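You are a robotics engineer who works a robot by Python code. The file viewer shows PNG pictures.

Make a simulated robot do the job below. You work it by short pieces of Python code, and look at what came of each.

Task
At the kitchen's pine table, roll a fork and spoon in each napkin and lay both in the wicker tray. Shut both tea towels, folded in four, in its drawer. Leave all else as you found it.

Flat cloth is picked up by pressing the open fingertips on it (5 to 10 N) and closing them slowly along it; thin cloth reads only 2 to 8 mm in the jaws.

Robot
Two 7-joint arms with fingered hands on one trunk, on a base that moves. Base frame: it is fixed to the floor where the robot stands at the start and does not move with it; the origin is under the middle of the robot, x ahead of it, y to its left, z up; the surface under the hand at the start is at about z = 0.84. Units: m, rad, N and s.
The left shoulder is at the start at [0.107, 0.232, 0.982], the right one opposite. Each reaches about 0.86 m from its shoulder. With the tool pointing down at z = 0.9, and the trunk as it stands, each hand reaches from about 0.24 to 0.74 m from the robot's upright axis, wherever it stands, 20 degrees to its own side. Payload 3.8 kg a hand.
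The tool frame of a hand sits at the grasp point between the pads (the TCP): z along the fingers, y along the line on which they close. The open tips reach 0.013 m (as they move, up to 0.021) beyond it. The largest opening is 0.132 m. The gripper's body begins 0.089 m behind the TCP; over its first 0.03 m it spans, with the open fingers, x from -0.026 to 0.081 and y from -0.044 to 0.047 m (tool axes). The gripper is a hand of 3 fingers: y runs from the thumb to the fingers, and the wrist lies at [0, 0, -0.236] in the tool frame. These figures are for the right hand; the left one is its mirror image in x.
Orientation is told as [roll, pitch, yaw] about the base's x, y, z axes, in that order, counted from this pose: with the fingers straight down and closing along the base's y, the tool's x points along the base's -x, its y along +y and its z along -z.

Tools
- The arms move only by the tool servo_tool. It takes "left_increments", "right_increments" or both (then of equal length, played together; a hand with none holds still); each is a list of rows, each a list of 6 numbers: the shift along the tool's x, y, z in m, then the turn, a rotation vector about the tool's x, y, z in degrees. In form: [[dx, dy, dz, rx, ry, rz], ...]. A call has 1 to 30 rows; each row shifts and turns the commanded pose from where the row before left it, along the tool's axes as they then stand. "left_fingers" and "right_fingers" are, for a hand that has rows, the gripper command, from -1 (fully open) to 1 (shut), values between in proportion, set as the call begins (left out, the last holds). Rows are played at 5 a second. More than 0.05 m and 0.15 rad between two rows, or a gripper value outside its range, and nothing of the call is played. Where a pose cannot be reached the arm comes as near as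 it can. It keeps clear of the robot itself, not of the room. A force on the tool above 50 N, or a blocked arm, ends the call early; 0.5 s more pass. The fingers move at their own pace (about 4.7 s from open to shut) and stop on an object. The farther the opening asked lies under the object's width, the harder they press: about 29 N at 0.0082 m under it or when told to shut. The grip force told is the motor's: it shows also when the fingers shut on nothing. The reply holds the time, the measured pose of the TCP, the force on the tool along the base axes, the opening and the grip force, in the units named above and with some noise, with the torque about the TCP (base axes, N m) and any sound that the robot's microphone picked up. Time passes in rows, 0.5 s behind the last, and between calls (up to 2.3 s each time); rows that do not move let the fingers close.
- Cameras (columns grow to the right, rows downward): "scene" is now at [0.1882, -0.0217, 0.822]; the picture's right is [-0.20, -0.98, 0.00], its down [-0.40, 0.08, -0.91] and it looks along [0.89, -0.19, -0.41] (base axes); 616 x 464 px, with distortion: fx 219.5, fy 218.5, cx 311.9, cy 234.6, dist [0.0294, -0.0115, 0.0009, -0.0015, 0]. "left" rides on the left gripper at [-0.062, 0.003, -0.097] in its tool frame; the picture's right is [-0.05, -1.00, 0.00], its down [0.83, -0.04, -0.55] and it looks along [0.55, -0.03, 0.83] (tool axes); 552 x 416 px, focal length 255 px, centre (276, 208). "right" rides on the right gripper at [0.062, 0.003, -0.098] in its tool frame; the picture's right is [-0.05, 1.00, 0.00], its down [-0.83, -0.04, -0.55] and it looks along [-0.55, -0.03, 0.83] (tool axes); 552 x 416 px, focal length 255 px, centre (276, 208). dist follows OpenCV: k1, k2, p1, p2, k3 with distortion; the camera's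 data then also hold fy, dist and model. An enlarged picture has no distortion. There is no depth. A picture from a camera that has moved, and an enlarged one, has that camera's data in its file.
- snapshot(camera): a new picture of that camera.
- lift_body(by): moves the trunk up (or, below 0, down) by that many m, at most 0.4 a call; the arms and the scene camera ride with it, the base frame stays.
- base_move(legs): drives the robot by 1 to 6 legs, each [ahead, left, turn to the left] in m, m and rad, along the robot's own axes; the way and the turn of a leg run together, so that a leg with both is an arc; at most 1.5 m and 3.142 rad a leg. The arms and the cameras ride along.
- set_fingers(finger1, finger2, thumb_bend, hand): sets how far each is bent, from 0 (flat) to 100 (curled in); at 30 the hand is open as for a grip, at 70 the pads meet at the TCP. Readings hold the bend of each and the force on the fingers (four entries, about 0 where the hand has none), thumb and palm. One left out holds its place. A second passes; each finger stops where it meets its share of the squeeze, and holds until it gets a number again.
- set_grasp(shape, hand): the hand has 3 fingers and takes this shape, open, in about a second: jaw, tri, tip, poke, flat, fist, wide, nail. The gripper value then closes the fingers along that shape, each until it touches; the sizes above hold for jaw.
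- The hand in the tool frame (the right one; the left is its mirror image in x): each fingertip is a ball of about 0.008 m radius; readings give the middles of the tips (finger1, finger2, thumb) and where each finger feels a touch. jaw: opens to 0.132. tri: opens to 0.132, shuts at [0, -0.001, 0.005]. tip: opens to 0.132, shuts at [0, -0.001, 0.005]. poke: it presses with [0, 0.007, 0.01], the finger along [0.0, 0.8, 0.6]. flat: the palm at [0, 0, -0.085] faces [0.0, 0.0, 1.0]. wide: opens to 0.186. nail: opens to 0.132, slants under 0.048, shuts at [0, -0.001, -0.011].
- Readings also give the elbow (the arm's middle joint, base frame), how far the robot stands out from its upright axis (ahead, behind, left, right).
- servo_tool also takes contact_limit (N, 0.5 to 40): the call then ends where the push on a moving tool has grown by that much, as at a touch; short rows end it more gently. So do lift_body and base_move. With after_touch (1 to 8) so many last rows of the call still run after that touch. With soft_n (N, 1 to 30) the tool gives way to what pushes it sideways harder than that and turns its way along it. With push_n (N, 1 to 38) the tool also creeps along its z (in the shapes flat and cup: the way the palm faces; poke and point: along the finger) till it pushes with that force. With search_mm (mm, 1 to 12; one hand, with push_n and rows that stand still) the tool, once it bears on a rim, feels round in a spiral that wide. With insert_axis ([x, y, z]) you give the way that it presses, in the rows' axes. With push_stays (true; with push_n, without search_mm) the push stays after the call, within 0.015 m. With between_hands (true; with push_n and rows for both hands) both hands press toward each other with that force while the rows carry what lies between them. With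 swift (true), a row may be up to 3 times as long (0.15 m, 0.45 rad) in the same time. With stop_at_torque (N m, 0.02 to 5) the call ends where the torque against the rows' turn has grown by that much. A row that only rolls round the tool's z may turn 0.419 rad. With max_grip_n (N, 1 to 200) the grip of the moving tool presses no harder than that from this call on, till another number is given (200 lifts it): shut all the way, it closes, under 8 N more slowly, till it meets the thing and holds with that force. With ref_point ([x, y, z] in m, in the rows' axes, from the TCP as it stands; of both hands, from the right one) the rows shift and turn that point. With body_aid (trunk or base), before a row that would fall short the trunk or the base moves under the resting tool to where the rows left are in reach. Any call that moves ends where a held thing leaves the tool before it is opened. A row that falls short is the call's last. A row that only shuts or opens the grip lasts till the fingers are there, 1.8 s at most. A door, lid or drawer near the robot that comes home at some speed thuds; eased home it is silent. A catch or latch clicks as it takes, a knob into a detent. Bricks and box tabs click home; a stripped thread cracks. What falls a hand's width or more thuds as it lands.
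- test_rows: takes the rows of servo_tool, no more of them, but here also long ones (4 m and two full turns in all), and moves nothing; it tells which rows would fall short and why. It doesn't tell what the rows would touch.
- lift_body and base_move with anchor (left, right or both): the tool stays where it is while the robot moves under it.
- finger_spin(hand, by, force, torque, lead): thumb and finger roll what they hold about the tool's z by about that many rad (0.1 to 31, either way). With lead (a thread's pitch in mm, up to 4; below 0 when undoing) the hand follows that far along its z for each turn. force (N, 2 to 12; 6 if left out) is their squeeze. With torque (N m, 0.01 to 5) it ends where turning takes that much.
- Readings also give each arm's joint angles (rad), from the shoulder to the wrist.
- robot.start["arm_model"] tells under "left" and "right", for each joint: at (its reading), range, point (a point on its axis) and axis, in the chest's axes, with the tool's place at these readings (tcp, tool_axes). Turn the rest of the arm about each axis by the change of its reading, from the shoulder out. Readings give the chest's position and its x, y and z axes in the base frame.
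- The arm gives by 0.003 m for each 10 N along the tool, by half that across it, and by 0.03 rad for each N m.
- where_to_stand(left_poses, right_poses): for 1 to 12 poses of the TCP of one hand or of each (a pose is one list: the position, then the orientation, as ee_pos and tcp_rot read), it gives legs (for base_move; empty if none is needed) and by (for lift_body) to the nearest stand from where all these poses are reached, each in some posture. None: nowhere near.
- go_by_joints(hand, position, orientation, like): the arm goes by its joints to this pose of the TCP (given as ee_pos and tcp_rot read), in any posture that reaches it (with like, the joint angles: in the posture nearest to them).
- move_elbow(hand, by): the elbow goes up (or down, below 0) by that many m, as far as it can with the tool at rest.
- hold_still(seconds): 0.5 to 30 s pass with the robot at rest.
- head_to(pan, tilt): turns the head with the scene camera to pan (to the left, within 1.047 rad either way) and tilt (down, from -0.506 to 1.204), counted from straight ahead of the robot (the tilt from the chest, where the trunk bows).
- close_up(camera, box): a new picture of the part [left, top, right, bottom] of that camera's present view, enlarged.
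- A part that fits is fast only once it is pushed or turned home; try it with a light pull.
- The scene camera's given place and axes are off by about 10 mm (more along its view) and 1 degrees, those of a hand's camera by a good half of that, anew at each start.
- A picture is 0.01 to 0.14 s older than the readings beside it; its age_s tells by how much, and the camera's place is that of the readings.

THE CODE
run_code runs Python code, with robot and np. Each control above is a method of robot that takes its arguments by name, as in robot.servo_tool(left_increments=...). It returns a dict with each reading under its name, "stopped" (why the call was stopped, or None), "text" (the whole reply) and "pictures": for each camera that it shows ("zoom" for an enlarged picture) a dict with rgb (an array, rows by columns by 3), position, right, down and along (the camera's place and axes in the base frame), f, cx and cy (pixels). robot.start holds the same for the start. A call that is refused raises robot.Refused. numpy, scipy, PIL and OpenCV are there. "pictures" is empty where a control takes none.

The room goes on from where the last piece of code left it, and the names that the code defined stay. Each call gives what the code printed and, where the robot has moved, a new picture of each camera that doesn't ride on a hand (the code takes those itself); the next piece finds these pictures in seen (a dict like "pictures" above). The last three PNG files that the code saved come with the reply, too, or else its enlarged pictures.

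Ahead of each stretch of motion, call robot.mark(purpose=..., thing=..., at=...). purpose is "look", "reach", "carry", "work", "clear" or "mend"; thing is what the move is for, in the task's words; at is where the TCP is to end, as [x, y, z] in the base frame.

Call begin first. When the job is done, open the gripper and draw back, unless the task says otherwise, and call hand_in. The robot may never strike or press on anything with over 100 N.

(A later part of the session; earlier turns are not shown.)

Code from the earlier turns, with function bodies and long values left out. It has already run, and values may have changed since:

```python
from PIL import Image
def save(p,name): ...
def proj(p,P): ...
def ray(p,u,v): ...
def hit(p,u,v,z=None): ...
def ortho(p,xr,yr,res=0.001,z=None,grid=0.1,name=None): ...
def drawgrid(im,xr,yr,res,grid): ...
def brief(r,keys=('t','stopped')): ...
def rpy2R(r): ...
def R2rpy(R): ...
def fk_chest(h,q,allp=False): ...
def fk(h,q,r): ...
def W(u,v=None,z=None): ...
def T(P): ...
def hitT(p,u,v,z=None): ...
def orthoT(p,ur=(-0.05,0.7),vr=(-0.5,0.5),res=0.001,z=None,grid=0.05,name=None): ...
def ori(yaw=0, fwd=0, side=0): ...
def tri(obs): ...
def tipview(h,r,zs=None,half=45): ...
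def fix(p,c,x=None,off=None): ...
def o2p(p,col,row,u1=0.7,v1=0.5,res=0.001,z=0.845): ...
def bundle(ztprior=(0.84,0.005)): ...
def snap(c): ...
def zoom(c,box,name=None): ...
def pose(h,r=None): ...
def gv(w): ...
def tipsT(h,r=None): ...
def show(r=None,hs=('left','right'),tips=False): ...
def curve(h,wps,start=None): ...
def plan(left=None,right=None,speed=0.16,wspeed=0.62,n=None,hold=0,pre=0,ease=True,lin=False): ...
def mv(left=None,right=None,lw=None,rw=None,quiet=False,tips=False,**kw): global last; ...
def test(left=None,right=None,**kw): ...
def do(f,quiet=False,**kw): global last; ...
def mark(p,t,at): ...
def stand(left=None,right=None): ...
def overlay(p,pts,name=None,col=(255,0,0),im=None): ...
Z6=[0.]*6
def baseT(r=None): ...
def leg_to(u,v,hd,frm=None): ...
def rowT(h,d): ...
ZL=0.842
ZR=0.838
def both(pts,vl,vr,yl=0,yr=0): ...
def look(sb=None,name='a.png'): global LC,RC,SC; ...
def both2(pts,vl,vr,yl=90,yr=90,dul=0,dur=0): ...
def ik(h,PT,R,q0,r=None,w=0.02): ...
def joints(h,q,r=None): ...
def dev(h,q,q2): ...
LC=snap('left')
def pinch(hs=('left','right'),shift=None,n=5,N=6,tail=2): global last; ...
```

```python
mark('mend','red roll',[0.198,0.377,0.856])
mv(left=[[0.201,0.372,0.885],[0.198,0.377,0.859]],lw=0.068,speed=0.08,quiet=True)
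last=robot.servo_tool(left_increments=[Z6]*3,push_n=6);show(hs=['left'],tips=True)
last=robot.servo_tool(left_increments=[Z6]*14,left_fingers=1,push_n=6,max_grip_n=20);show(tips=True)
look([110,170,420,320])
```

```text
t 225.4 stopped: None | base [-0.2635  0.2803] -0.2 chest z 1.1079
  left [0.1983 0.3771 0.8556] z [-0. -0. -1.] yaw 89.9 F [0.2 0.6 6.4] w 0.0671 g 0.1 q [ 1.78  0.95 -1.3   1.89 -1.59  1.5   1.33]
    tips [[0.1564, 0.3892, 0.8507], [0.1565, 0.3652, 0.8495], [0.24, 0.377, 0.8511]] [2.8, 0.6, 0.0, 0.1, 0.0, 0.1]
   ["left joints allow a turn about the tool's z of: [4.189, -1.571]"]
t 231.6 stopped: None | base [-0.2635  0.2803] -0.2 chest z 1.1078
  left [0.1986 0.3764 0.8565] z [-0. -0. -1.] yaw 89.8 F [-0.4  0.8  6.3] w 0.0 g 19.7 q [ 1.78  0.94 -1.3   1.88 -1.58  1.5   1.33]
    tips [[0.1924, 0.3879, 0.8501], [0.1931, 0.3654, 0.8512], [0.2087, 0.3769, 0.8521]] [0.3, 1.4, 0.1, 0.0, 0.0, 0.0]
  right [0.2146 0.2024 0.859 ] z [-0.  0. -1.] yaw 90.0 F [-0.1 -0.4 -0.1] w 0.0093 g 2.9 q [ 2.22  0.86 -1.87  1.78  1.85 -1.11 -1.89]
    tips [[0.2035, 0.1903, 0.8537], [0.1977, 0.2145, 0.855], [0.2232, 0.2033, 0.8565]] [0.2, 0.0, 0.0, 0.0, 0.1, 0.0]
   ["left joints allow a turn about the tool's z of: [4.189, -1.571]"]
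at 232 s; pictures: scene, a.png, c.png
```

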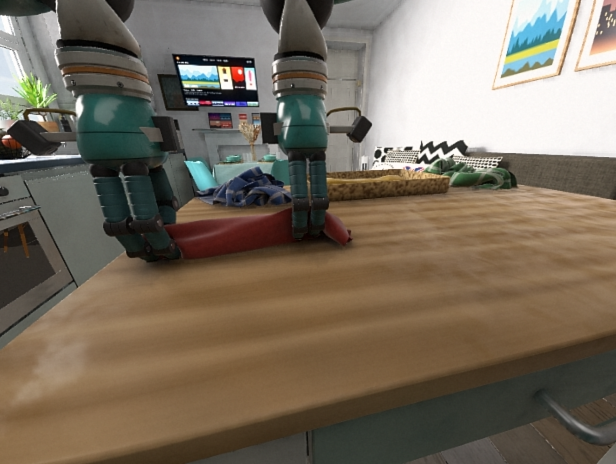

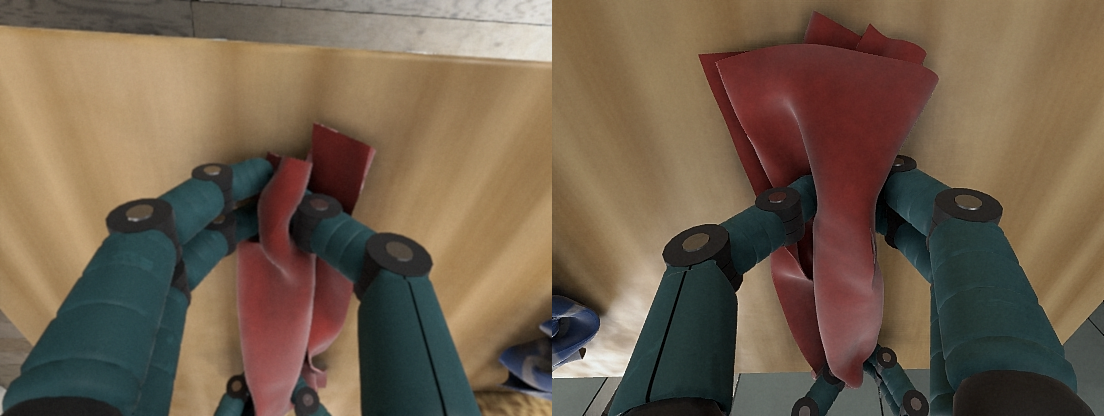

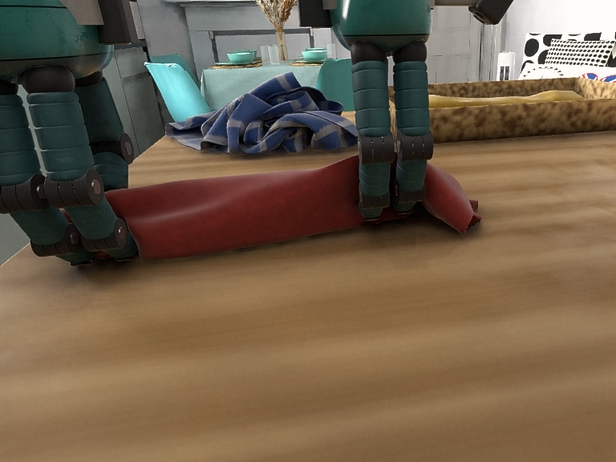

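```python
mark('carry','red roll to the wicker tray',[0.23,0.376,0.945])
mv(left=[[0.203,0.3762,0.885],[0.23,0.376,0.95]],right=[[0.213,0.2025,0.884],[0.235,0.2025,0.946]],speed=0.06,tips=True)
look([90,120,420,290])
```

```text
t 234.3 stopped: None | base [-0.2635  0.2803] -0.2 chest z 1.108
  left [0.2304 0.3764 0.9472] z [-0.  0. -1.] yaw 89.8 F [ 0.2 -0.  -0.4] w 0.0 g 20.5 q [ 1.92  0.94 -1.21  1.73 -1.44  1.65  1.23]
    tips [[0.2242, 0.3879, 0.9408], [0.2248, 0.3654, 0.9419], [0.2393, 0.3763, 0.9424]] [0.0, 0.0, 0.1, 0.0, 0.0, 0.0]
  right [0.2343 0.2023 0.9452] z [-0.  0. -1.] yaw 90.0 F [ 0.2  0.1 -0.3] w 0.0093 g 3.1 q [ 2.33  0.9  -1.78  1.69  2.   -1.29 -2.  ]
    tips [[0.2232, 0.1902, 0.9399], [0.2174, 0.2144, 0.9412], [0.2429, 0.2032, 0.9427]] [0.3, 0.1, 0.0, 0.0, 0.0, 0.0]
   ["left joints allow a turn about the tool's z of: [4.189, -1.745]", "right joints allow a turn about the tool's z of: [5.411, -1.047]"]
at 235 s; pictures: scene, a.png, c.png
```

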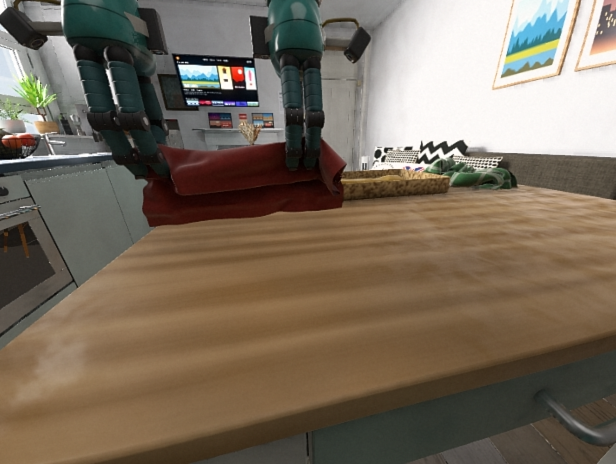

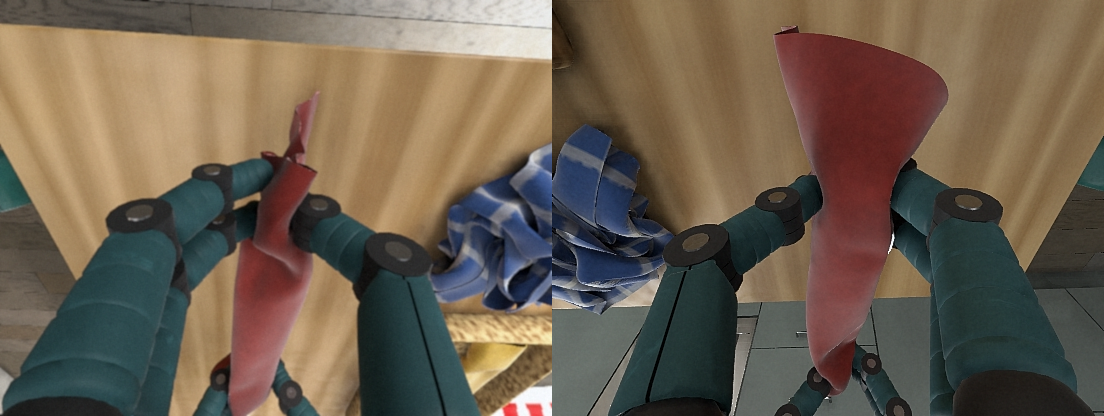

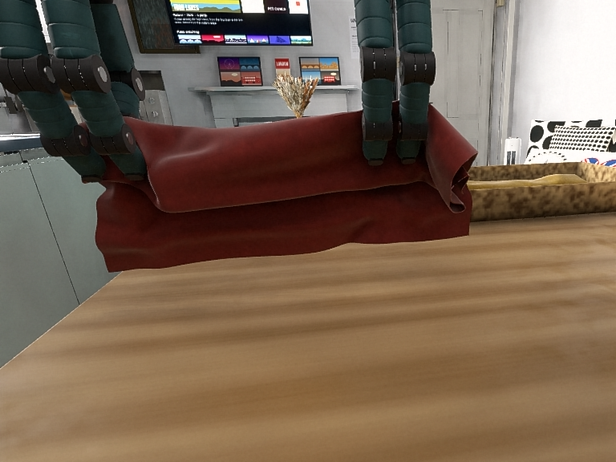

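```python
mark('carry','red roll to the wicker tray',[0.235,0.082,0.947])
do('base_move',legs=[leg_to(-0.26,-0.014,0)])
vl,vr=0.082,-0.0918
mark('carry','red roll into the wicker tray',[0.505,vl,0.872])
a=both2([(0.33,0.112,20),(0.42,0.100,36),(0.455,0.076,43)],vl,vr,dul=-0.002,dur=0.002)
mv(**a,speed=0.13)
look([130,130,380,250])
```

```text
t 245.0 stopped: None | base [-0.2593 -0.0188] 0.1 chest z 1.1082
  left [0.2343 0.0832 0.9473] z [-0. -0. -1.] yaw 90.2 F [ 0.4 -0.1 -0.3] w 0.0 g 20.2 q [ 1.92  0.94 -1.21  1.74 -1.44  1.65  1.23]
  right [ 0.2407 -0.0908  0.945 ] z [-0.  0. -1.] yaw 90.3 F [-0.1 -0.  -0.2] w 0.0093 g 2.9 q [ 2.33  0.9  -1.78  1.68  2.   -1.29 -2.  ]
t 247.6 stopped: None | base [-0.2593 -0.0187] 0.1 chest z 1.1085
  left [0.4531 0.0825 0.9184] z [ 0.68 -0.   -0.73] yaw 90.2 F [-0.1  0.1 -0.3] w 0.0 g 20.0 q [ 1.83  0.82 -1.34  1.48 -2.26  1.16  1.24]
  right [ 0.4565 -0.0911  0.914 ] z [ 0.68  0.   -0.73] yaw 89.8 F [-0.1 -0.2 -0.4] w 0.0093 g 3.2 q [ 2.21  0.74 -1.94  1.44  1.14 -0.85 -1.65]
   ["left joints allow a turn about the tool's z of: [4.712, -2.269]", "right joints allow a turn about the tool's z of: [6.283, -1.571]"]
at 248 s; pictures: scene, a.png, c.png
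```

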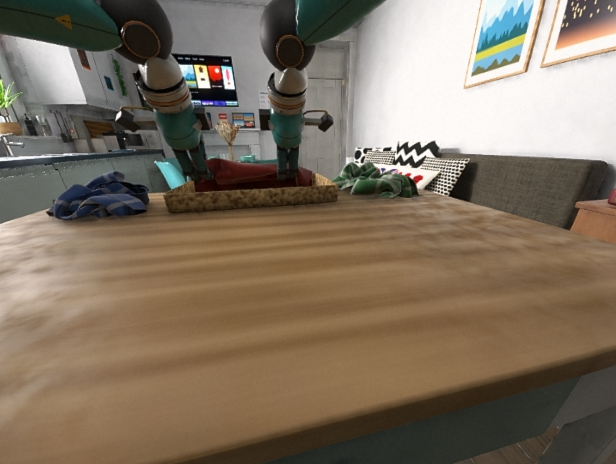

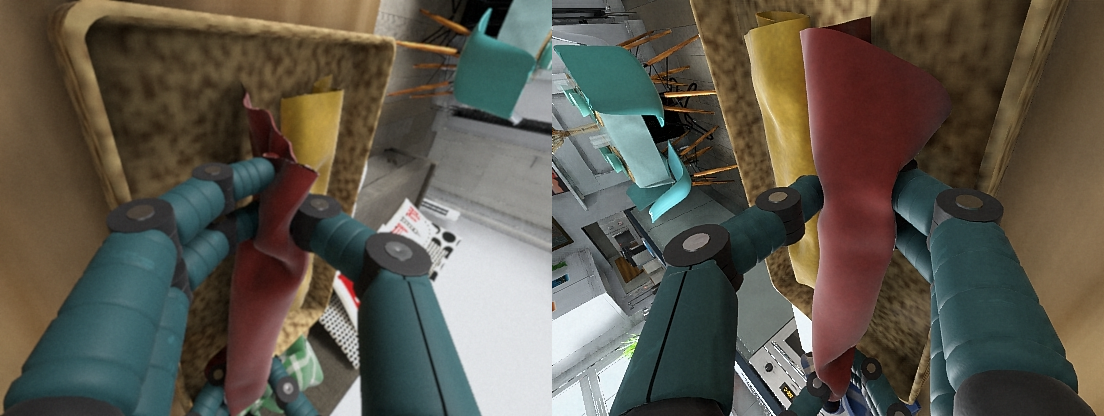

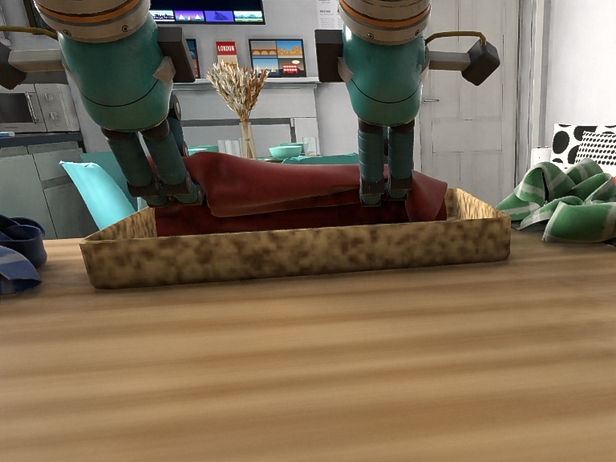

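```python
a=both2([(0.470,0.060,45),(0.495,0.049,45),(0.508,0.040,45)],vl,vr,dul=-0.002,dur=0.002)
mv(**a,speed=0.06,contact_limit=4)
a=both2([(0.508,0.025,45)],vl,vr,dul=-0.002,dur=0.002)
if not last['stopped']: mv(**a,speed=0.02,contact_limit=2,ease=False,tips=True)
look([160,140,350,230])
```

```text
t 251.7 stopped: None | base [-0.2593 -0.0187] 0.1 chest z 1.1086
  left [0.5059 0.0823 0.8812] z [ 0.71 -0.   -0.71] yaw 90.2 F [-0.1 -0.2 -0.2] w 0.0 g 19.8 q [ 1.79  0.69 -1.35  1.19 -2.3   1.    1.14]
  right [ 0.5106 -0.0918  0.8783] z [ 0.71  0.   -0.71] yaw 90.6 F [ 0.3 -0.6 -0.2] w 0.0093 g 3.0 q [ 2.1   0.61 -1.96  1.13  1.16 -0.73 -1.77]
   ["left joints allow a turn about the tool's z of: [4.538, -2.269]", "right joints allow a turn about the tool's z of: [6.283, -1.396]"]
t 253.1 stopped: stopped in row 4 (right hand): the force on the tool changed by as much as was asked; the commanded pose now lies on the row's line, as far along as the tool got | base [-0.2593 -0.0187] 0.1 chest z 1.1085
  left [0.5053 0.0815 0.8715] z [ 0.71  0.   -0.71] yaw 89.2 F [ 0.   0.2 -0.1] w 0.0 g 19.7 q [ 1.78  0.68 -1.36  1.19 -2.31  0.99  1.14]
    tips [[0.5055, 0.0931, 0.8627], [0.5067, 0.0697, 0.8636], [0.515, 0.0816, 0.8747]] [0.0, 0.0, 0.1, 0.1, 0.0, 0.0]
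  right [ 0.5096 -0.0923  0.8689] z [ 0.71 -0.   -0.71] yaw 90.0 F [-0.  -0.3 -0.2] w 0.0093 g 3.2 q [ 2.08  0.6  -1.96  1.13  1.14 -0.73 -1.74]
    tips [[0.5055, -0.1045, 0.8573], [0.501, -0.0803, 0.8554], [0.5175, -0.0915, 0.8732]] [0.3, 0.1, 0.0, 0.0, 0.1, 0.0]
   ["left joints allow a turn about the tool's z of: [4.538, -2.269]", "right joints allow a turn about the tool's z of: [6.283, -1.396]", "stopped in row 4 (right hand): the force on the tool changed by as much as was asked; the commanded pose now lies on the row's line, as far along as the tool got"]
at 253 s; pictures: scene, a.png, c.png
```

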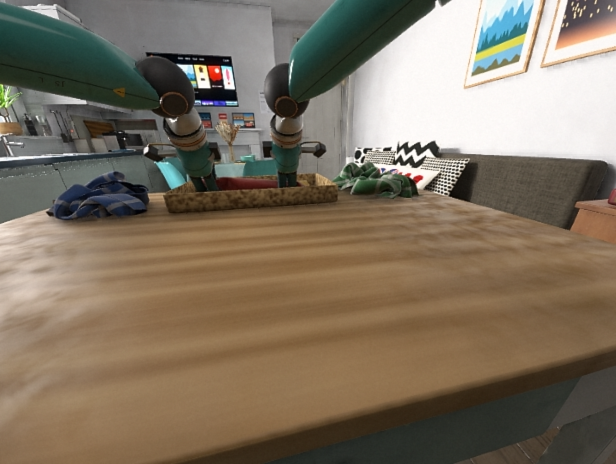

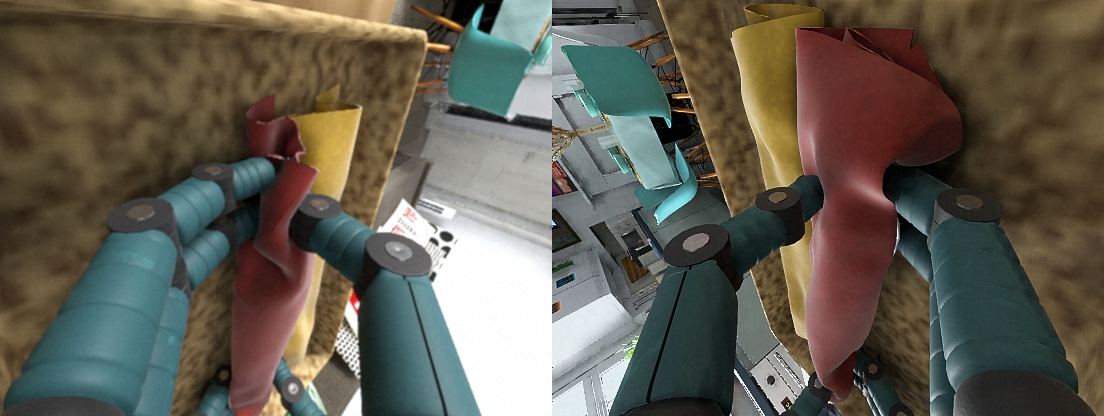

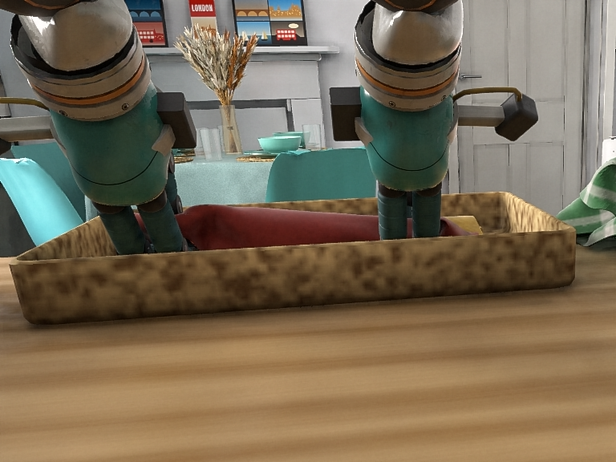

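```python
mark('clear','red roll',[0.42,vl,0.96])
a=both2([(0.507,0.048,45)],vl,vr,dul=-0.002,dur=0.002)
mv(**a,lw=0.05,rw=0.05,n=8,ease=False,hold=1,tips=True,max_grip_n=200)
look(name='c.png')
a=both2([(0.492,0.052,45),(0.474,0.068,44),(0.455,0.095,38),(0.43,0.135,25)],vl,vr,dul=-0.002,dur=0.002)
mv(**a,speed=0.06,contact_limit=4)
look()
Image.fromarray(np.hstack([orthoT(p,(0.35,0.68),(-0.25,0.2),0.0008,z=z,grid=0.05) for p,z in((LC,0.86),(RC,0.856))])).save('b.png')
```

```text
t 255.2 stopped: None | base [-0.2593 -0.0187] 0.1 chest z 1.1085
  left [0.5053 0.0825 0.8898] z [ 0.71  0.   -0.71] yaw 90.3 F [-0.5 -0.2  0. ] w 0.0502 g 0.1 q [ 1.8   0.7  -1.34  1.2  -2.29  1.02  1.13]
    tips [[0.4853, 0.0946, 0.8627], [0.486, 0.0701, 0.8624], [0.5321, 0.0827, 0.9112]] [0.0, 0.0, 0.0, 0.0, 0.0, 0.0]
  right [ 0.5098 -0.0915  0.8857] z [ 0.71 -0.   -0.71] yaw 89.6 F [ 0.3 -0.2 -0.5] w 0.0502 g 0.1 q [ 2.1   0.62 -1.94  1.15  1.16 -0.74 -1.76]
    tips [[0.4889, -0.1037, 0.8582], [0.4898, -0.0793, 0.8568], [0.5376, -0.0918, 0.9064]] [0.1, 0.0, 0.0, 0.0, 0.1, 0.0]
   ["left joints allow a turn about the tool's z of: [4.538, -2.269]", "right joints allow a turn about the tool's z of: [6.283, -1.222]"]
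t 260.6 stopped: None | base [-0.2593 -0.0187] 0.1 chest z 1.1084
  left [0.4275 0.0818 0.9779] z [ 0.43 -0.   -0.9 ] yaw 89.9 F [ 0.2 -0.1  0. ] w 0.0502 g 0.0 q [ 1.96  0.78 -1.22  1.27 -1.85  1.42  0.93]
  right [ 0.4311 -0.0919  0.9731] z [ 0.42  0.   -0.91] yaw 90.1 F [ 0.3  0.1 -0.3] w 0.0492 g 0.1 q [ 2.27  0.74 -1.79  1.22  1.69 -1.11 -2.17]
   ["left joints allow a turn about the tool's z of: [3.84, -2.094]", "right joints allow a turn about the tool's z of: [5.236, -0.698]"]
at 261 s; pictures: scene, c.png, a.png, b.png
```

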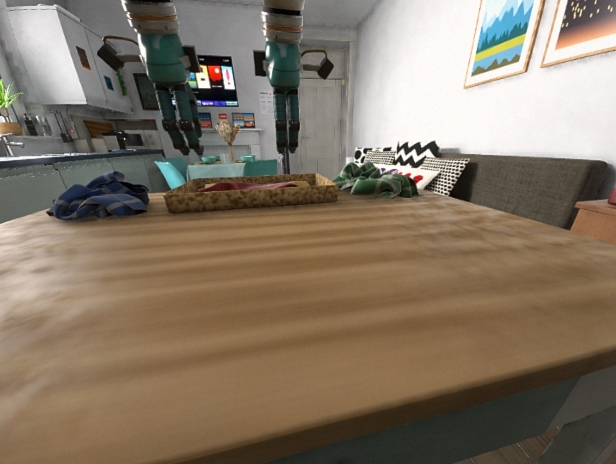

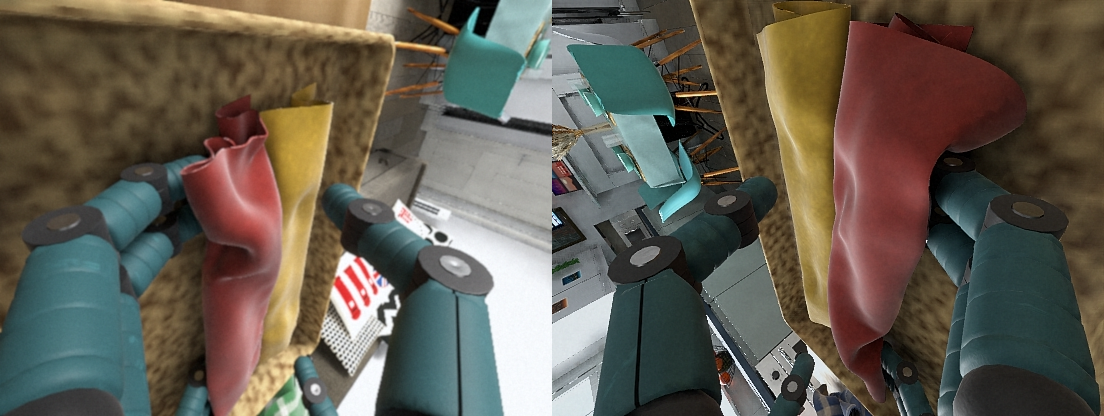

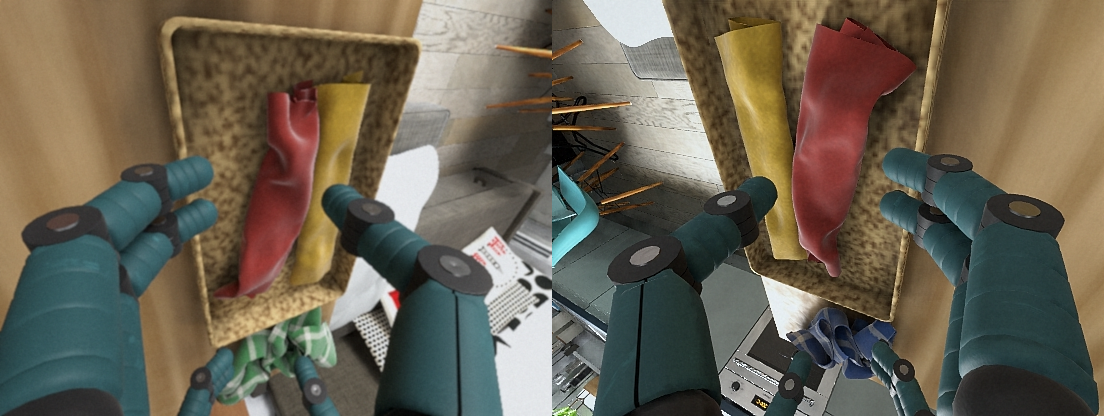

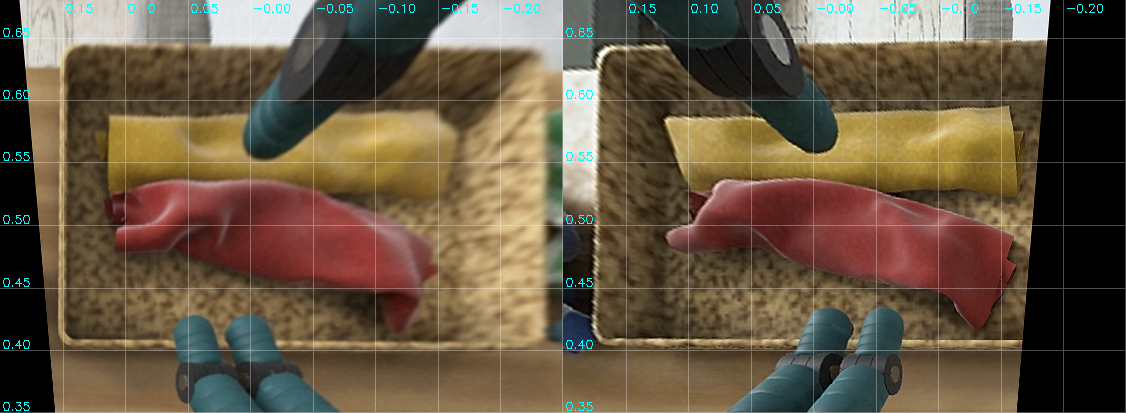

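```python
zoom('right',[200,0,400,150],'a.png');zoom('left',[220,60,380,180],'b.png');zoom('left',[190,200,350,320],'c.png');
```

```text
at 261 s; pictures: a.png, b.png, c.png
```

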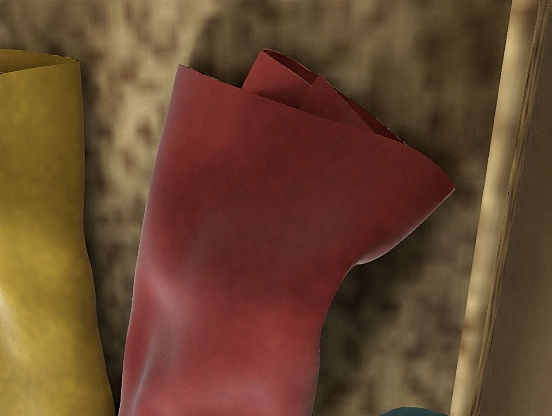

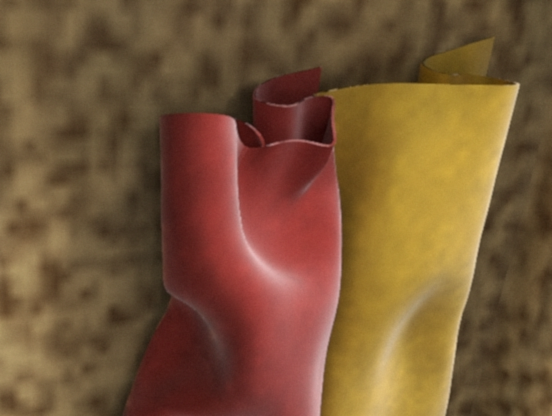

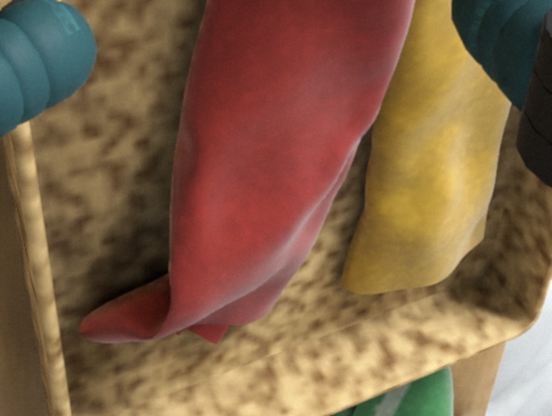

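```python
mark('mend','red roll',[0.486,-0.105,0.882])
a=dict(left=[([0.40,0.22,1.01],ori(90,20)),([0.40,0.32,1.0],ori(90,18))],right=[([0.47,-0.10,0.955],ori(90,21)),([0.488,-0.106,0.925],ori(90,20))])
test(**a)
mv(**a,rw=0.122,n=13,tips=True)
look()
Image.fromarray(np.hstack([orthoT(LC,(0.35,0.66),(0.12,0.46),0.0006,z=0.865,grid=0.05),orthoT(RC,(0.35,0.66),(-0.22,0.12),0.0006,z=0.858,grid=0.02)])).save('b.png')
```

```text
10 every row is in reach
left fingertips at the last pose, as now bent (base frame): [[0.715, 0.249, 0.984], [0.709, 0.226, 0.983], [0.773, 0.221, 1.006]]
right fingertips at the last pose, as now bent (base frame): [[0.686, -0.209, 0.91], [0.692, -0.186, 0.909], [0.75, -0.214, 0.932]]
t 263.6 stopped: None | base [-0.2593 -0.0187] 0.1 chest z 1.1093
  left [0.3993 0.3202 0.9983] z [ 0.31 -0.   -0.95] yaw 90.3 F [-0.1  0.2 -0.1] w 0.0502 g 0.1 q [ 1.84  1.23 -1.14  1.28 -1.62  1.48  0.48]
    tips [[0.3693, 0.3322, 0.9832], [0.3698, 0.3077, 0.9827], [0.433, 0.3204, 1.0052]] [0.0, 0.1, 0.0, 0.0, 0.0, 0.0]
  right [ 0.4882 -0.1059  0.9252] z [ 0.34 -0.   -0.94] yaw 90.3 F [ 0.1 -0.1 -0.2] w 0.1203 g 0.0 q [ 2.1   0.49 -1.7   0.62  1.78 -1.19 -2.57]
    tips [[0.4248, -0.1182, 0.8974], [0.4257, -0.0947, 0.8965], [0.555, -0.1057, 0.9458]] [0.0, 0.0, 0.0, 0.0, 0.0, 0.0]
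   ["left joints allow a turn about the tool's z of: [3.491, -2.443]", "right joints allow a turn about the tool's z of: [5.585, -0.349]"]
at 264 s; pictures: scene, a.png, b.png
```

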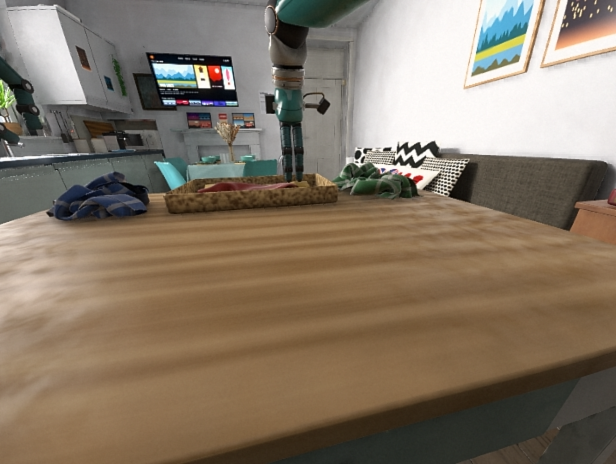

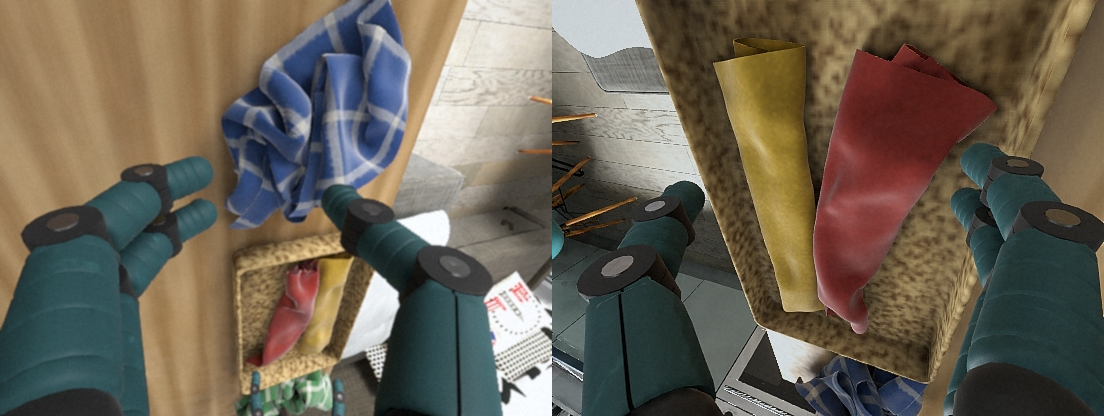

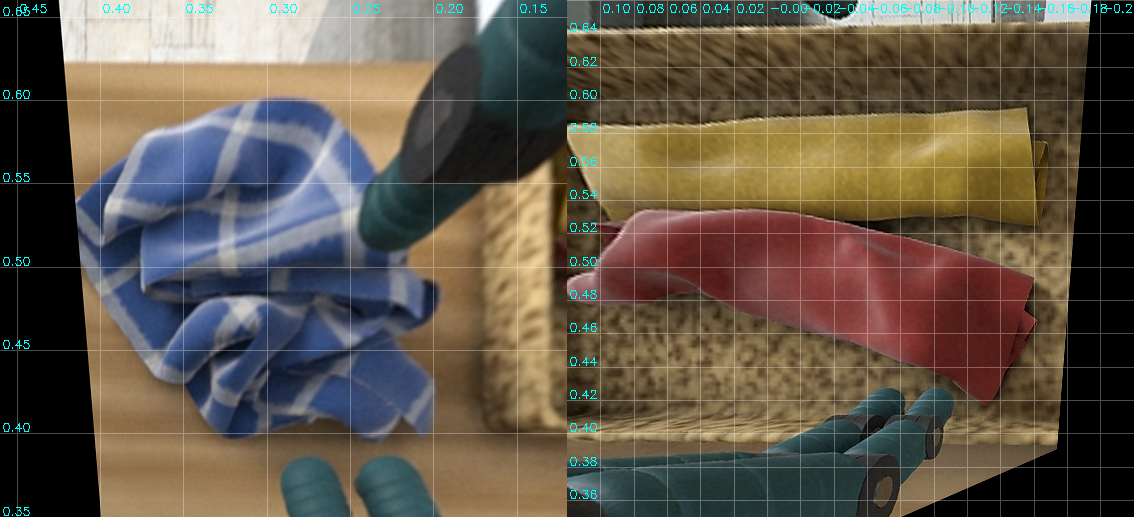

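```python
LB1=LC
mv(right=[[0.488,-0.107,0.884]],speed=0.04,contact_limit=2.5,tips=True)
if not last['stopped'] or last['right_ee_pos'][2]<0.892:
    p,_=pose('right')
    mv(right=[([0.506,-0.107,p[2]-0.008],ori(90,25))],rw=0.052,n=13,ease=False,tips=True,contact_limit=5)
RC=snap('right');save(RC,'a.png')
orthoT(RC,(0.35,0.66),(-0.22,0.14),0.0006,z=0.858,grid=0.02,name='b.png');
```

```text
t 265.9 stopped: None | base [-0.2593 -0.0187] 0.1 chest z 1.109
  right [ 0.488  -0.1066  0.8846] z [ 0.34 -0.   -0.94] yaw 90.3 F [-0.1 -0.  -0.4] w 0.1203 g 0.2 q [ 2.05  0.48 -1.74  0.63  1.79 -1.11 -2.54]
    tips [[0.4246, -0.1189, 0.8566], [0.4255, -0.0954, 0.8557], [0.5547, -0.1064, 0.9053]] [0.0, 0.0, 0.0, 0.1, 0.0, 0.0]
   ["right joints allow a turn about the tool's z of: [5.585, -0.349]"]
t 269.1 stopped: None | base [-0.2593 -0.0187] 0.1 chest z 1.109
  right [ 0.5062 -0.107   0.8761] z [ 0.42  0.   -0.91] yaw 89.7 F [ 0.2 -0.1  0. ] w 0.0519 g 0.0 q [ 2.02  0.48 -1.75  0.63  1.73 -1.02 -2.5 ]
    tips [[0.4776, -0.1193, 0.8574], [0.4783, -0.0947, 0.8581], [0.5389, -0.1074, 0.8864]] [0.0, 0.0, 0.0, 0.1, 0.0, 0.0]
   ["right joints allow a turn about the tool's z of: [5.585, -0.524]"]
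at 269 s; pictures: scene, a.png, b.png
```

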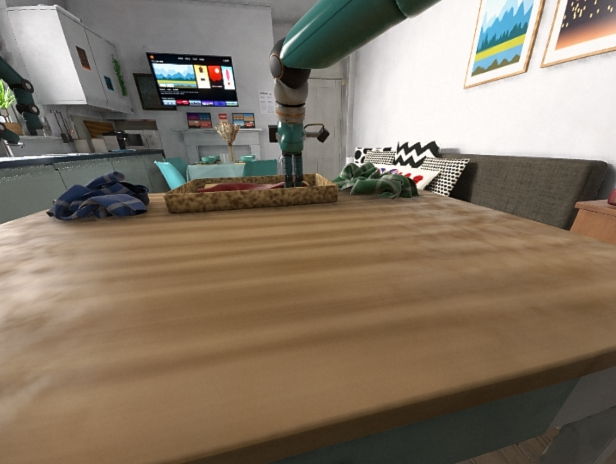

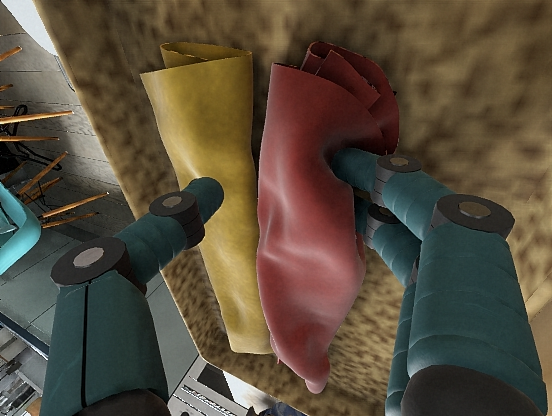

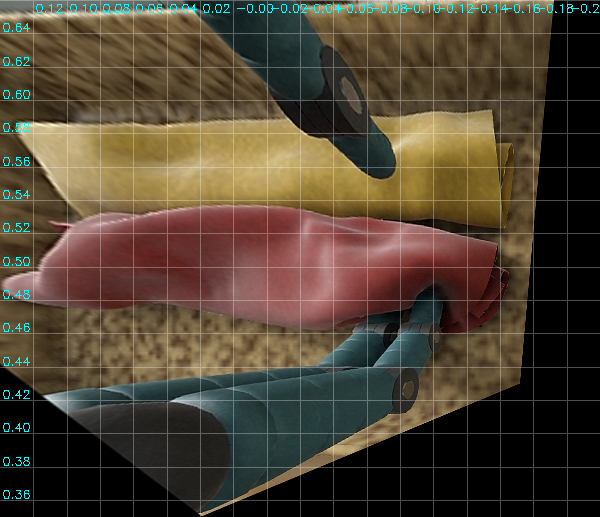

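```python
mark('clear','red roll',[0.38,-0.13,1.0])
mv(right=[([0.496,-0.107,0.885],ori(90,25)),([0.48,-0.107,0.925],ori(90,24)),([0.39,-0.13,1.0],ori(90,15))],rw=0.07,speed=0.1)
RC=snap('right')
orthoT(RC,(0.35,0.66),(-0.22,0.46),0.0008,z=0.858,grid=0.05,name='b.png');
ZB1=zoom('left',[200,0,430,240],'a.png');ZB2=zoom('scene',[40,160,160,235],'c.png');
```

```text
t 271.6 stopped: None | base [-0.2593 -0.0187] 0.1 chest z 1.1079
  right [ 0.3902 -0.13    1.0006] z [ 0.26  0.   -0.96] yaw 90.0 F [ 0.1 -0.2 -0.3] w 0.069 g 0.1 q [ 2.31  0.85 -1.76  1.26  1.85 -1.28 -2.29]
   ["right joints allow a turn about the tool's z of: [5.585, -0.698]"]
at 272 s; pictures: scene, b.png, a.png, c.png
```

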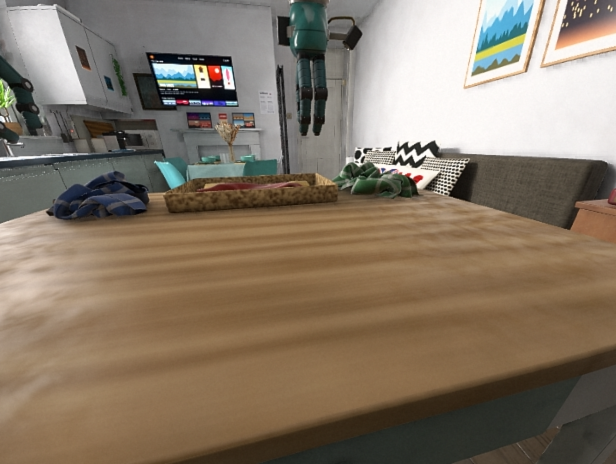

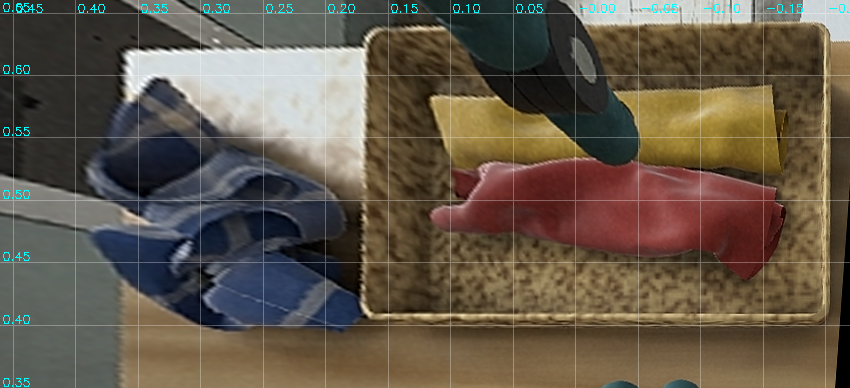

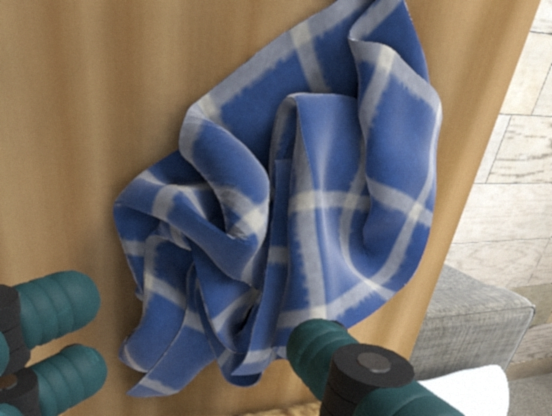

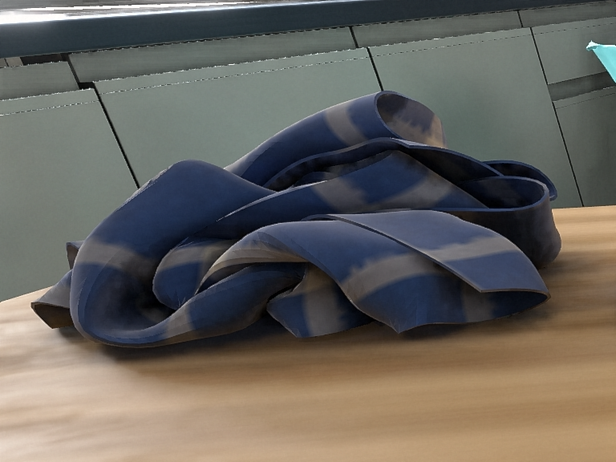

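```python
uv=proj(RC,W(0.44,0.26,0.86));print(uv)
ZB3=zoom('right',[uv[0]-65,uv[1]-50,uv[0]+65,uv[1]+48],'a.png')
ZB4=zoom('left',[210,140,330,235],'b.png')
ZB5=zoom('scene',[85,180,160,230],'c.png')
```

```text
[280.8587 336.3835]
at 272 s; pictures: a.png, b.png, c.png
```

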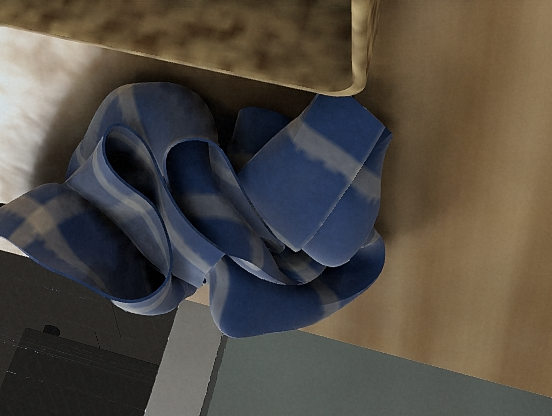

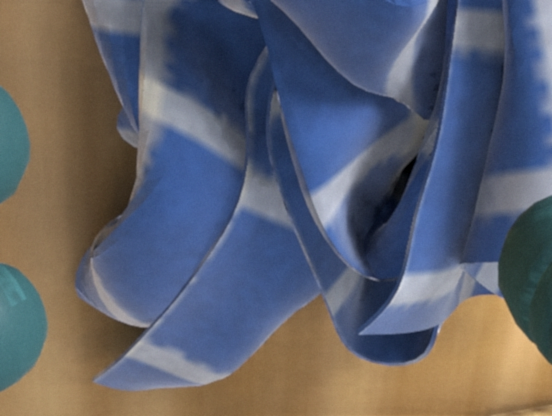

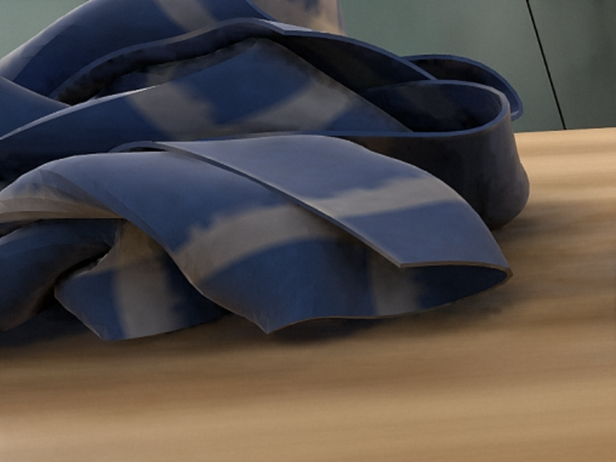

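```python
print('corner',tri([(ZB4,95,381),(ZB5,403,265),(ZB3,387,128)]))
print('fold',tri([(ZB4,215,381),(ZB5,511,273),(ZB3,335,95)]))
print('low',tri([(ZB5,269,333),(ZB3,392,134)]),hitT(ZB5,269,333,0.84),hitT(ZB4,80,283,0.845))
print('edge@stripe',tri([(ZB4,243,195),(ZB5,312,207),(ZB3,358,172)]))
print('edge top',tri([(ZB4,262,60),(ZB5,160,143),(ZB3,301,250)]))
print('tip2',tri([(ZB4,358,334),(ZB5,420,136)]))
```

```text
corner (array([0.3969, 0.1992, 0.8515]), [array([-10.7, -11. ]), array([22. , -5.9]), array([-1.7,  5.4])])
fold (array([0.4244, 0.1917, 0.8451]), [array([-35.3, -17.5]), array([ 16.6, -22.9]), array([-15.2,  -1.3])])
low (array([0.3967, 0.2321, 0.8344]), [array([15.1, 11.4]), array([-0.5,  9. ])]) [0.3869 0.2282 0.84  ] [0.3981 0.2226 0.845 ]
edge@stripe (array([0.4262, 0.2411, 0.8516]), [array([-51.7,  27.2]), array([-25.5,  29. ]), array([-43.5,   5.7])])
edge top (array([0.4385, 0.2791, 0.8656]), [array([-4.4, 41.5]), array([-51.1,  31.8]), array([-19.3,   1. ])])
tip2 (array([0.4621, 0.2199, 0.871 ]), [array([-14.8, -20.3]), array([ 18.1, -20.9])])
at 272 s; pictures: none, as the robot has not moved
```

```python
mark('reach','corner of the blue tea towel',[0.413,0.206,0.858])
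a=dict(left=[([0.405,0.24,0.95],ori(106,6)),([0.411,0.207,0.90],ori(114,0))])
test(**a)
mv(**a,lw=0.03,tips=True)
LC=snap('left');overlay(LC,[[0.397,0.199,0.8535],[0.425,0.193,0.847],[0.393,0.226,0.843]],'a.png')
ZB6=zoom('left',[200,80,380,215],'b.png')
```

```text
7 every row is in reach
left fingertips at the last pose, as now bent (base frame): [[0.689, 0.124, 0.895], [0.693, 0.1, 0.894], [0.757, 0.123, 0.896]]
t 273.5 stopped: None | base [-0.2593 -0.0187] 0.1 chest z 1.1079
  left [0.4111 0.2071 0.9001] z [ 0.  0. -1.] yaw 113.9 F [ 0.5 -0.3  0.3] w 0.0298 g 0.1 q [ 1.87  0.75 -1.22  0.77 -1.6   1.62  0.84]
    tips [[0.385, 0.2086, 0.8949], [0.3955, 0.1869, 0.8956], [0.4335, 0.2165, 0.8962]] [0.0, 0.1, 0.1, 0.0, 0.0, 0.0]
   ["left joints allow a turn about the tool's z of: [3.84, -2.094]"]
at 273 s; pictures: scene, a.png, b.png
```

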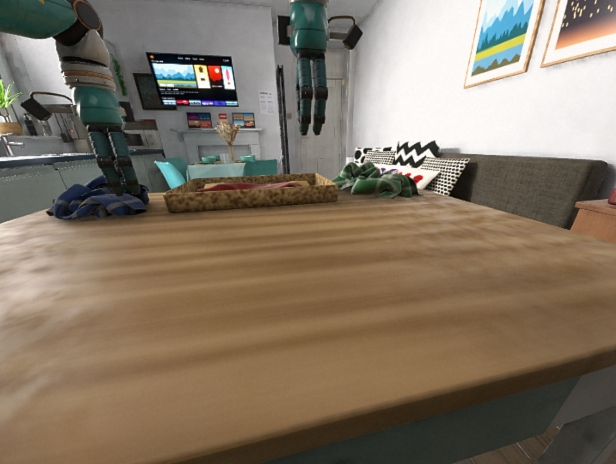

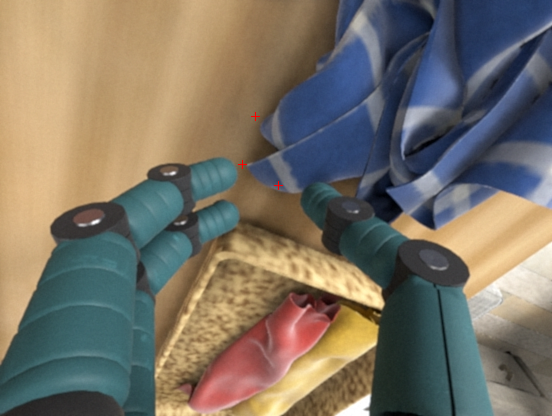

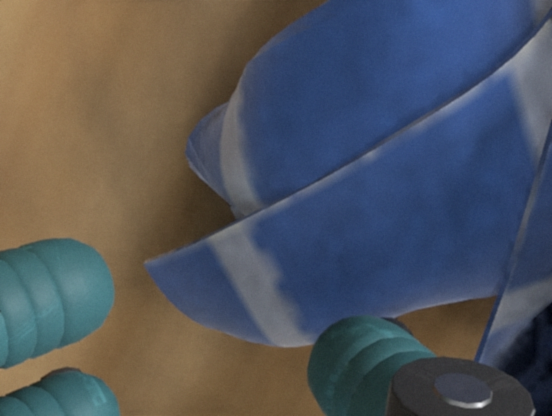

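```python
C,_=tri([(ZB4,95,381),(ZB6,145,263),(ZB3,387,128)]);print(C,_)
d=np.array([np.cos(np.radians(30)),np.sin(np.radians(30)),0])
tc=np.r_[C[:2],0.862]+d*0.017
mark('work','pinch the corner of the blue tea towel',tc)
mv(left=[(tc,ori(120))],speed=0.06,quiet=True)
last=robot.servo_tool(left_increments=[Z6]*4,push_n=4);show(hs=['left'],tips=True)
LC=snap('left');save(LC,'a.png')
last=robot.servo_tool(left_increments=[Z6]*8,left_fingers=1,push_n=4,max_grip_n=200);show(hs=['left'],tips=True)
zoom('left',[190,110,370,245],'b.png');zoom('scene',[85,165,175,230],'c.png');
```

```text
[0.3988 0.1968 0.8513] [array([-3.3, -5.5]), array([-10.6,   3. ]), array([-6.3,  0.3])]
t 276.0 stopped: None | base [-0.2593 -0.0187] 0.1 chest z 1.1079
  left [0.4133 0.205  0.857 ] z [ 0.  0. -1.] yaw 119.9 F [0.2 0.1 2.1] w 0.0298 g 0.1 q [ 1.81  0.72 -1.23  0.74 -1.61  1.55  0.93]
    tips [[0.3871, 0.2038, 0.8518], [0.3998, 0.1833, 0.8525], [0.4345, 0.2166, 0.8531]] [0.0, 0.0, 0.0, 0.1, 0.0, 0.1]
   ["left joints allow a turn about the tool's z of: [3.84, -2.094]"]
t 279.7 stopped: None | base [-0.2593 -0.0187] 0.1 chest z 1.1079
  left [0.4137 0.2046 0.8576] z [-0. -0. -1.] yaw 120.0 F [0.2 0.4 3.9] w 0.0 g 29.5 q [ 1.81  0.71 -1.23  0.74 -1.61  1.55  0.93]
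    tips [[0.4037, 0.2129, 0.8522], [0.4137, 0.1908, 0.8505], [0.4228, 0.2088, 0.8538]] [0.0, 0.5, 0.0, 0.0, 0.0, 0.0]
   ["left joints allow a turn about the tool's z of: [3.84, -2.094]"]
at 280 s; pictures: scene, a.png, b.png, c.png
```

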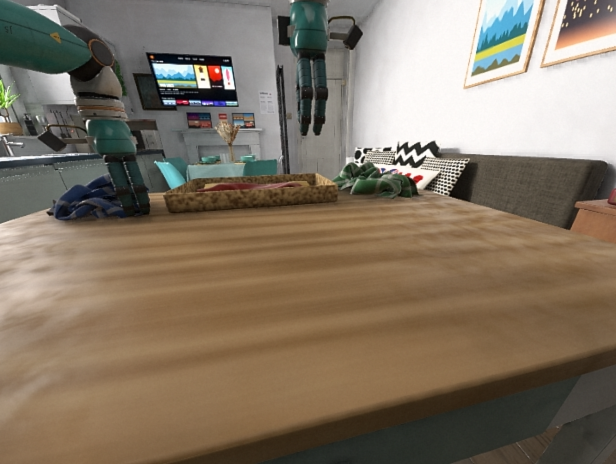

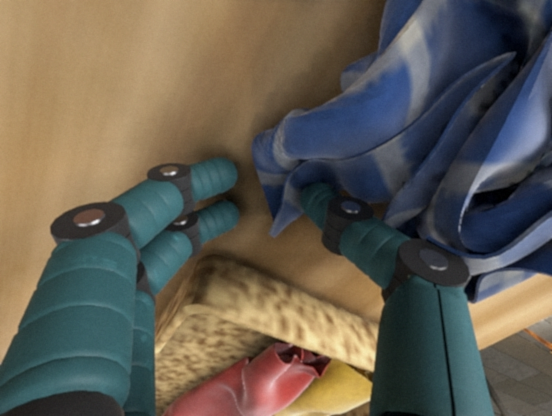

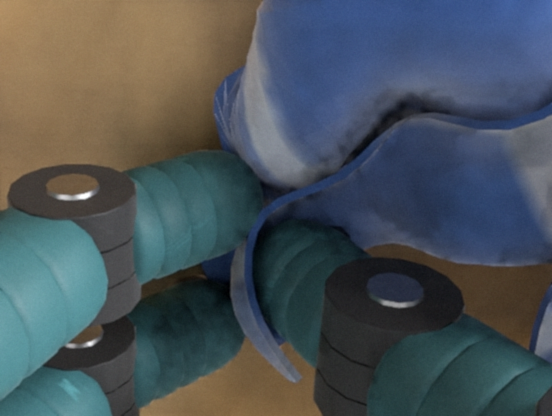

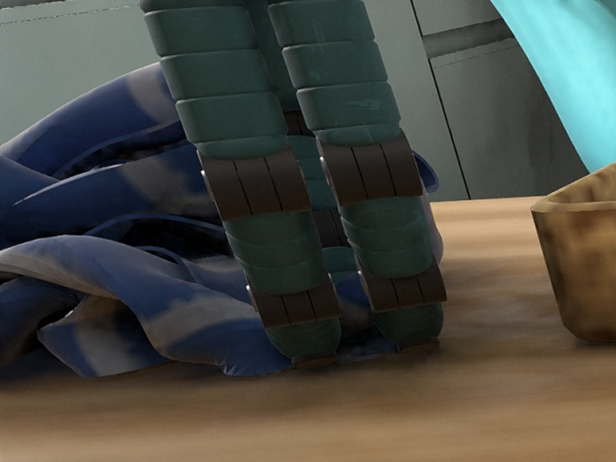

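```python
mark('work','spread the blue tea towel: lift it by a corner',[0.27,0.24,1.3])
a=dict(left=[([0.405,0.225,0.93],ori(114,3)),([0.35,0.26,1.06],ori(98,30)),([0.28,0.25,1.23],ori(90,62))])
test(**a,speed=0.2)
mv(**a,speed=0.2)
do('lift_body',by=0.07)
look()
```

```text
13 every row is in reach
left fingertips at the last pose, as now bent (base frame): [[0.612, 0.203, 1.222], [0.606, 0.18, 1.219], [0.615, 0.19, 1.235]]
t 282.7 stopped: None | base [-0.2593 -0.0187] 0.1 chest z 1.1081
  left [0.2795 0.2486 1.2286] z [ 0.88  0.01 -0.47] yaw 89.8 F [-0.3  0.  -0.6] w 0.0 g 29.3 q [ 2.03  1.62 -0.88  2.18 -1.91  1.42  1.09]
   ["left joints allow a turn about the tool's z of: [4.014, -1.92]"]
t 284.3 stopped: None | base [-0.2593 -0.0187] 0.1 chest z 1.1797
  left [0.2831 0.2489 1.2949] z [ 0.88  0.   -0.47] yaw 89.9 F [-0.3  0.  -0.1] w 0.0 g 29.0 q [ 1.48  1.33 -0.55  2.04 -2.08  1.53  0.96]
  right [ 0.3914 -0.1293  1.0664] z [ 0.26  0.   -0.97] yaw 89.7 F [ 0.3  0.2 -0.3] w 0.069 g 0.0 q [ 1.72  0.58 -1.03  0.92  1.31 -1.61 -2.46]
at 285 s; pictures: scene, a.png
```

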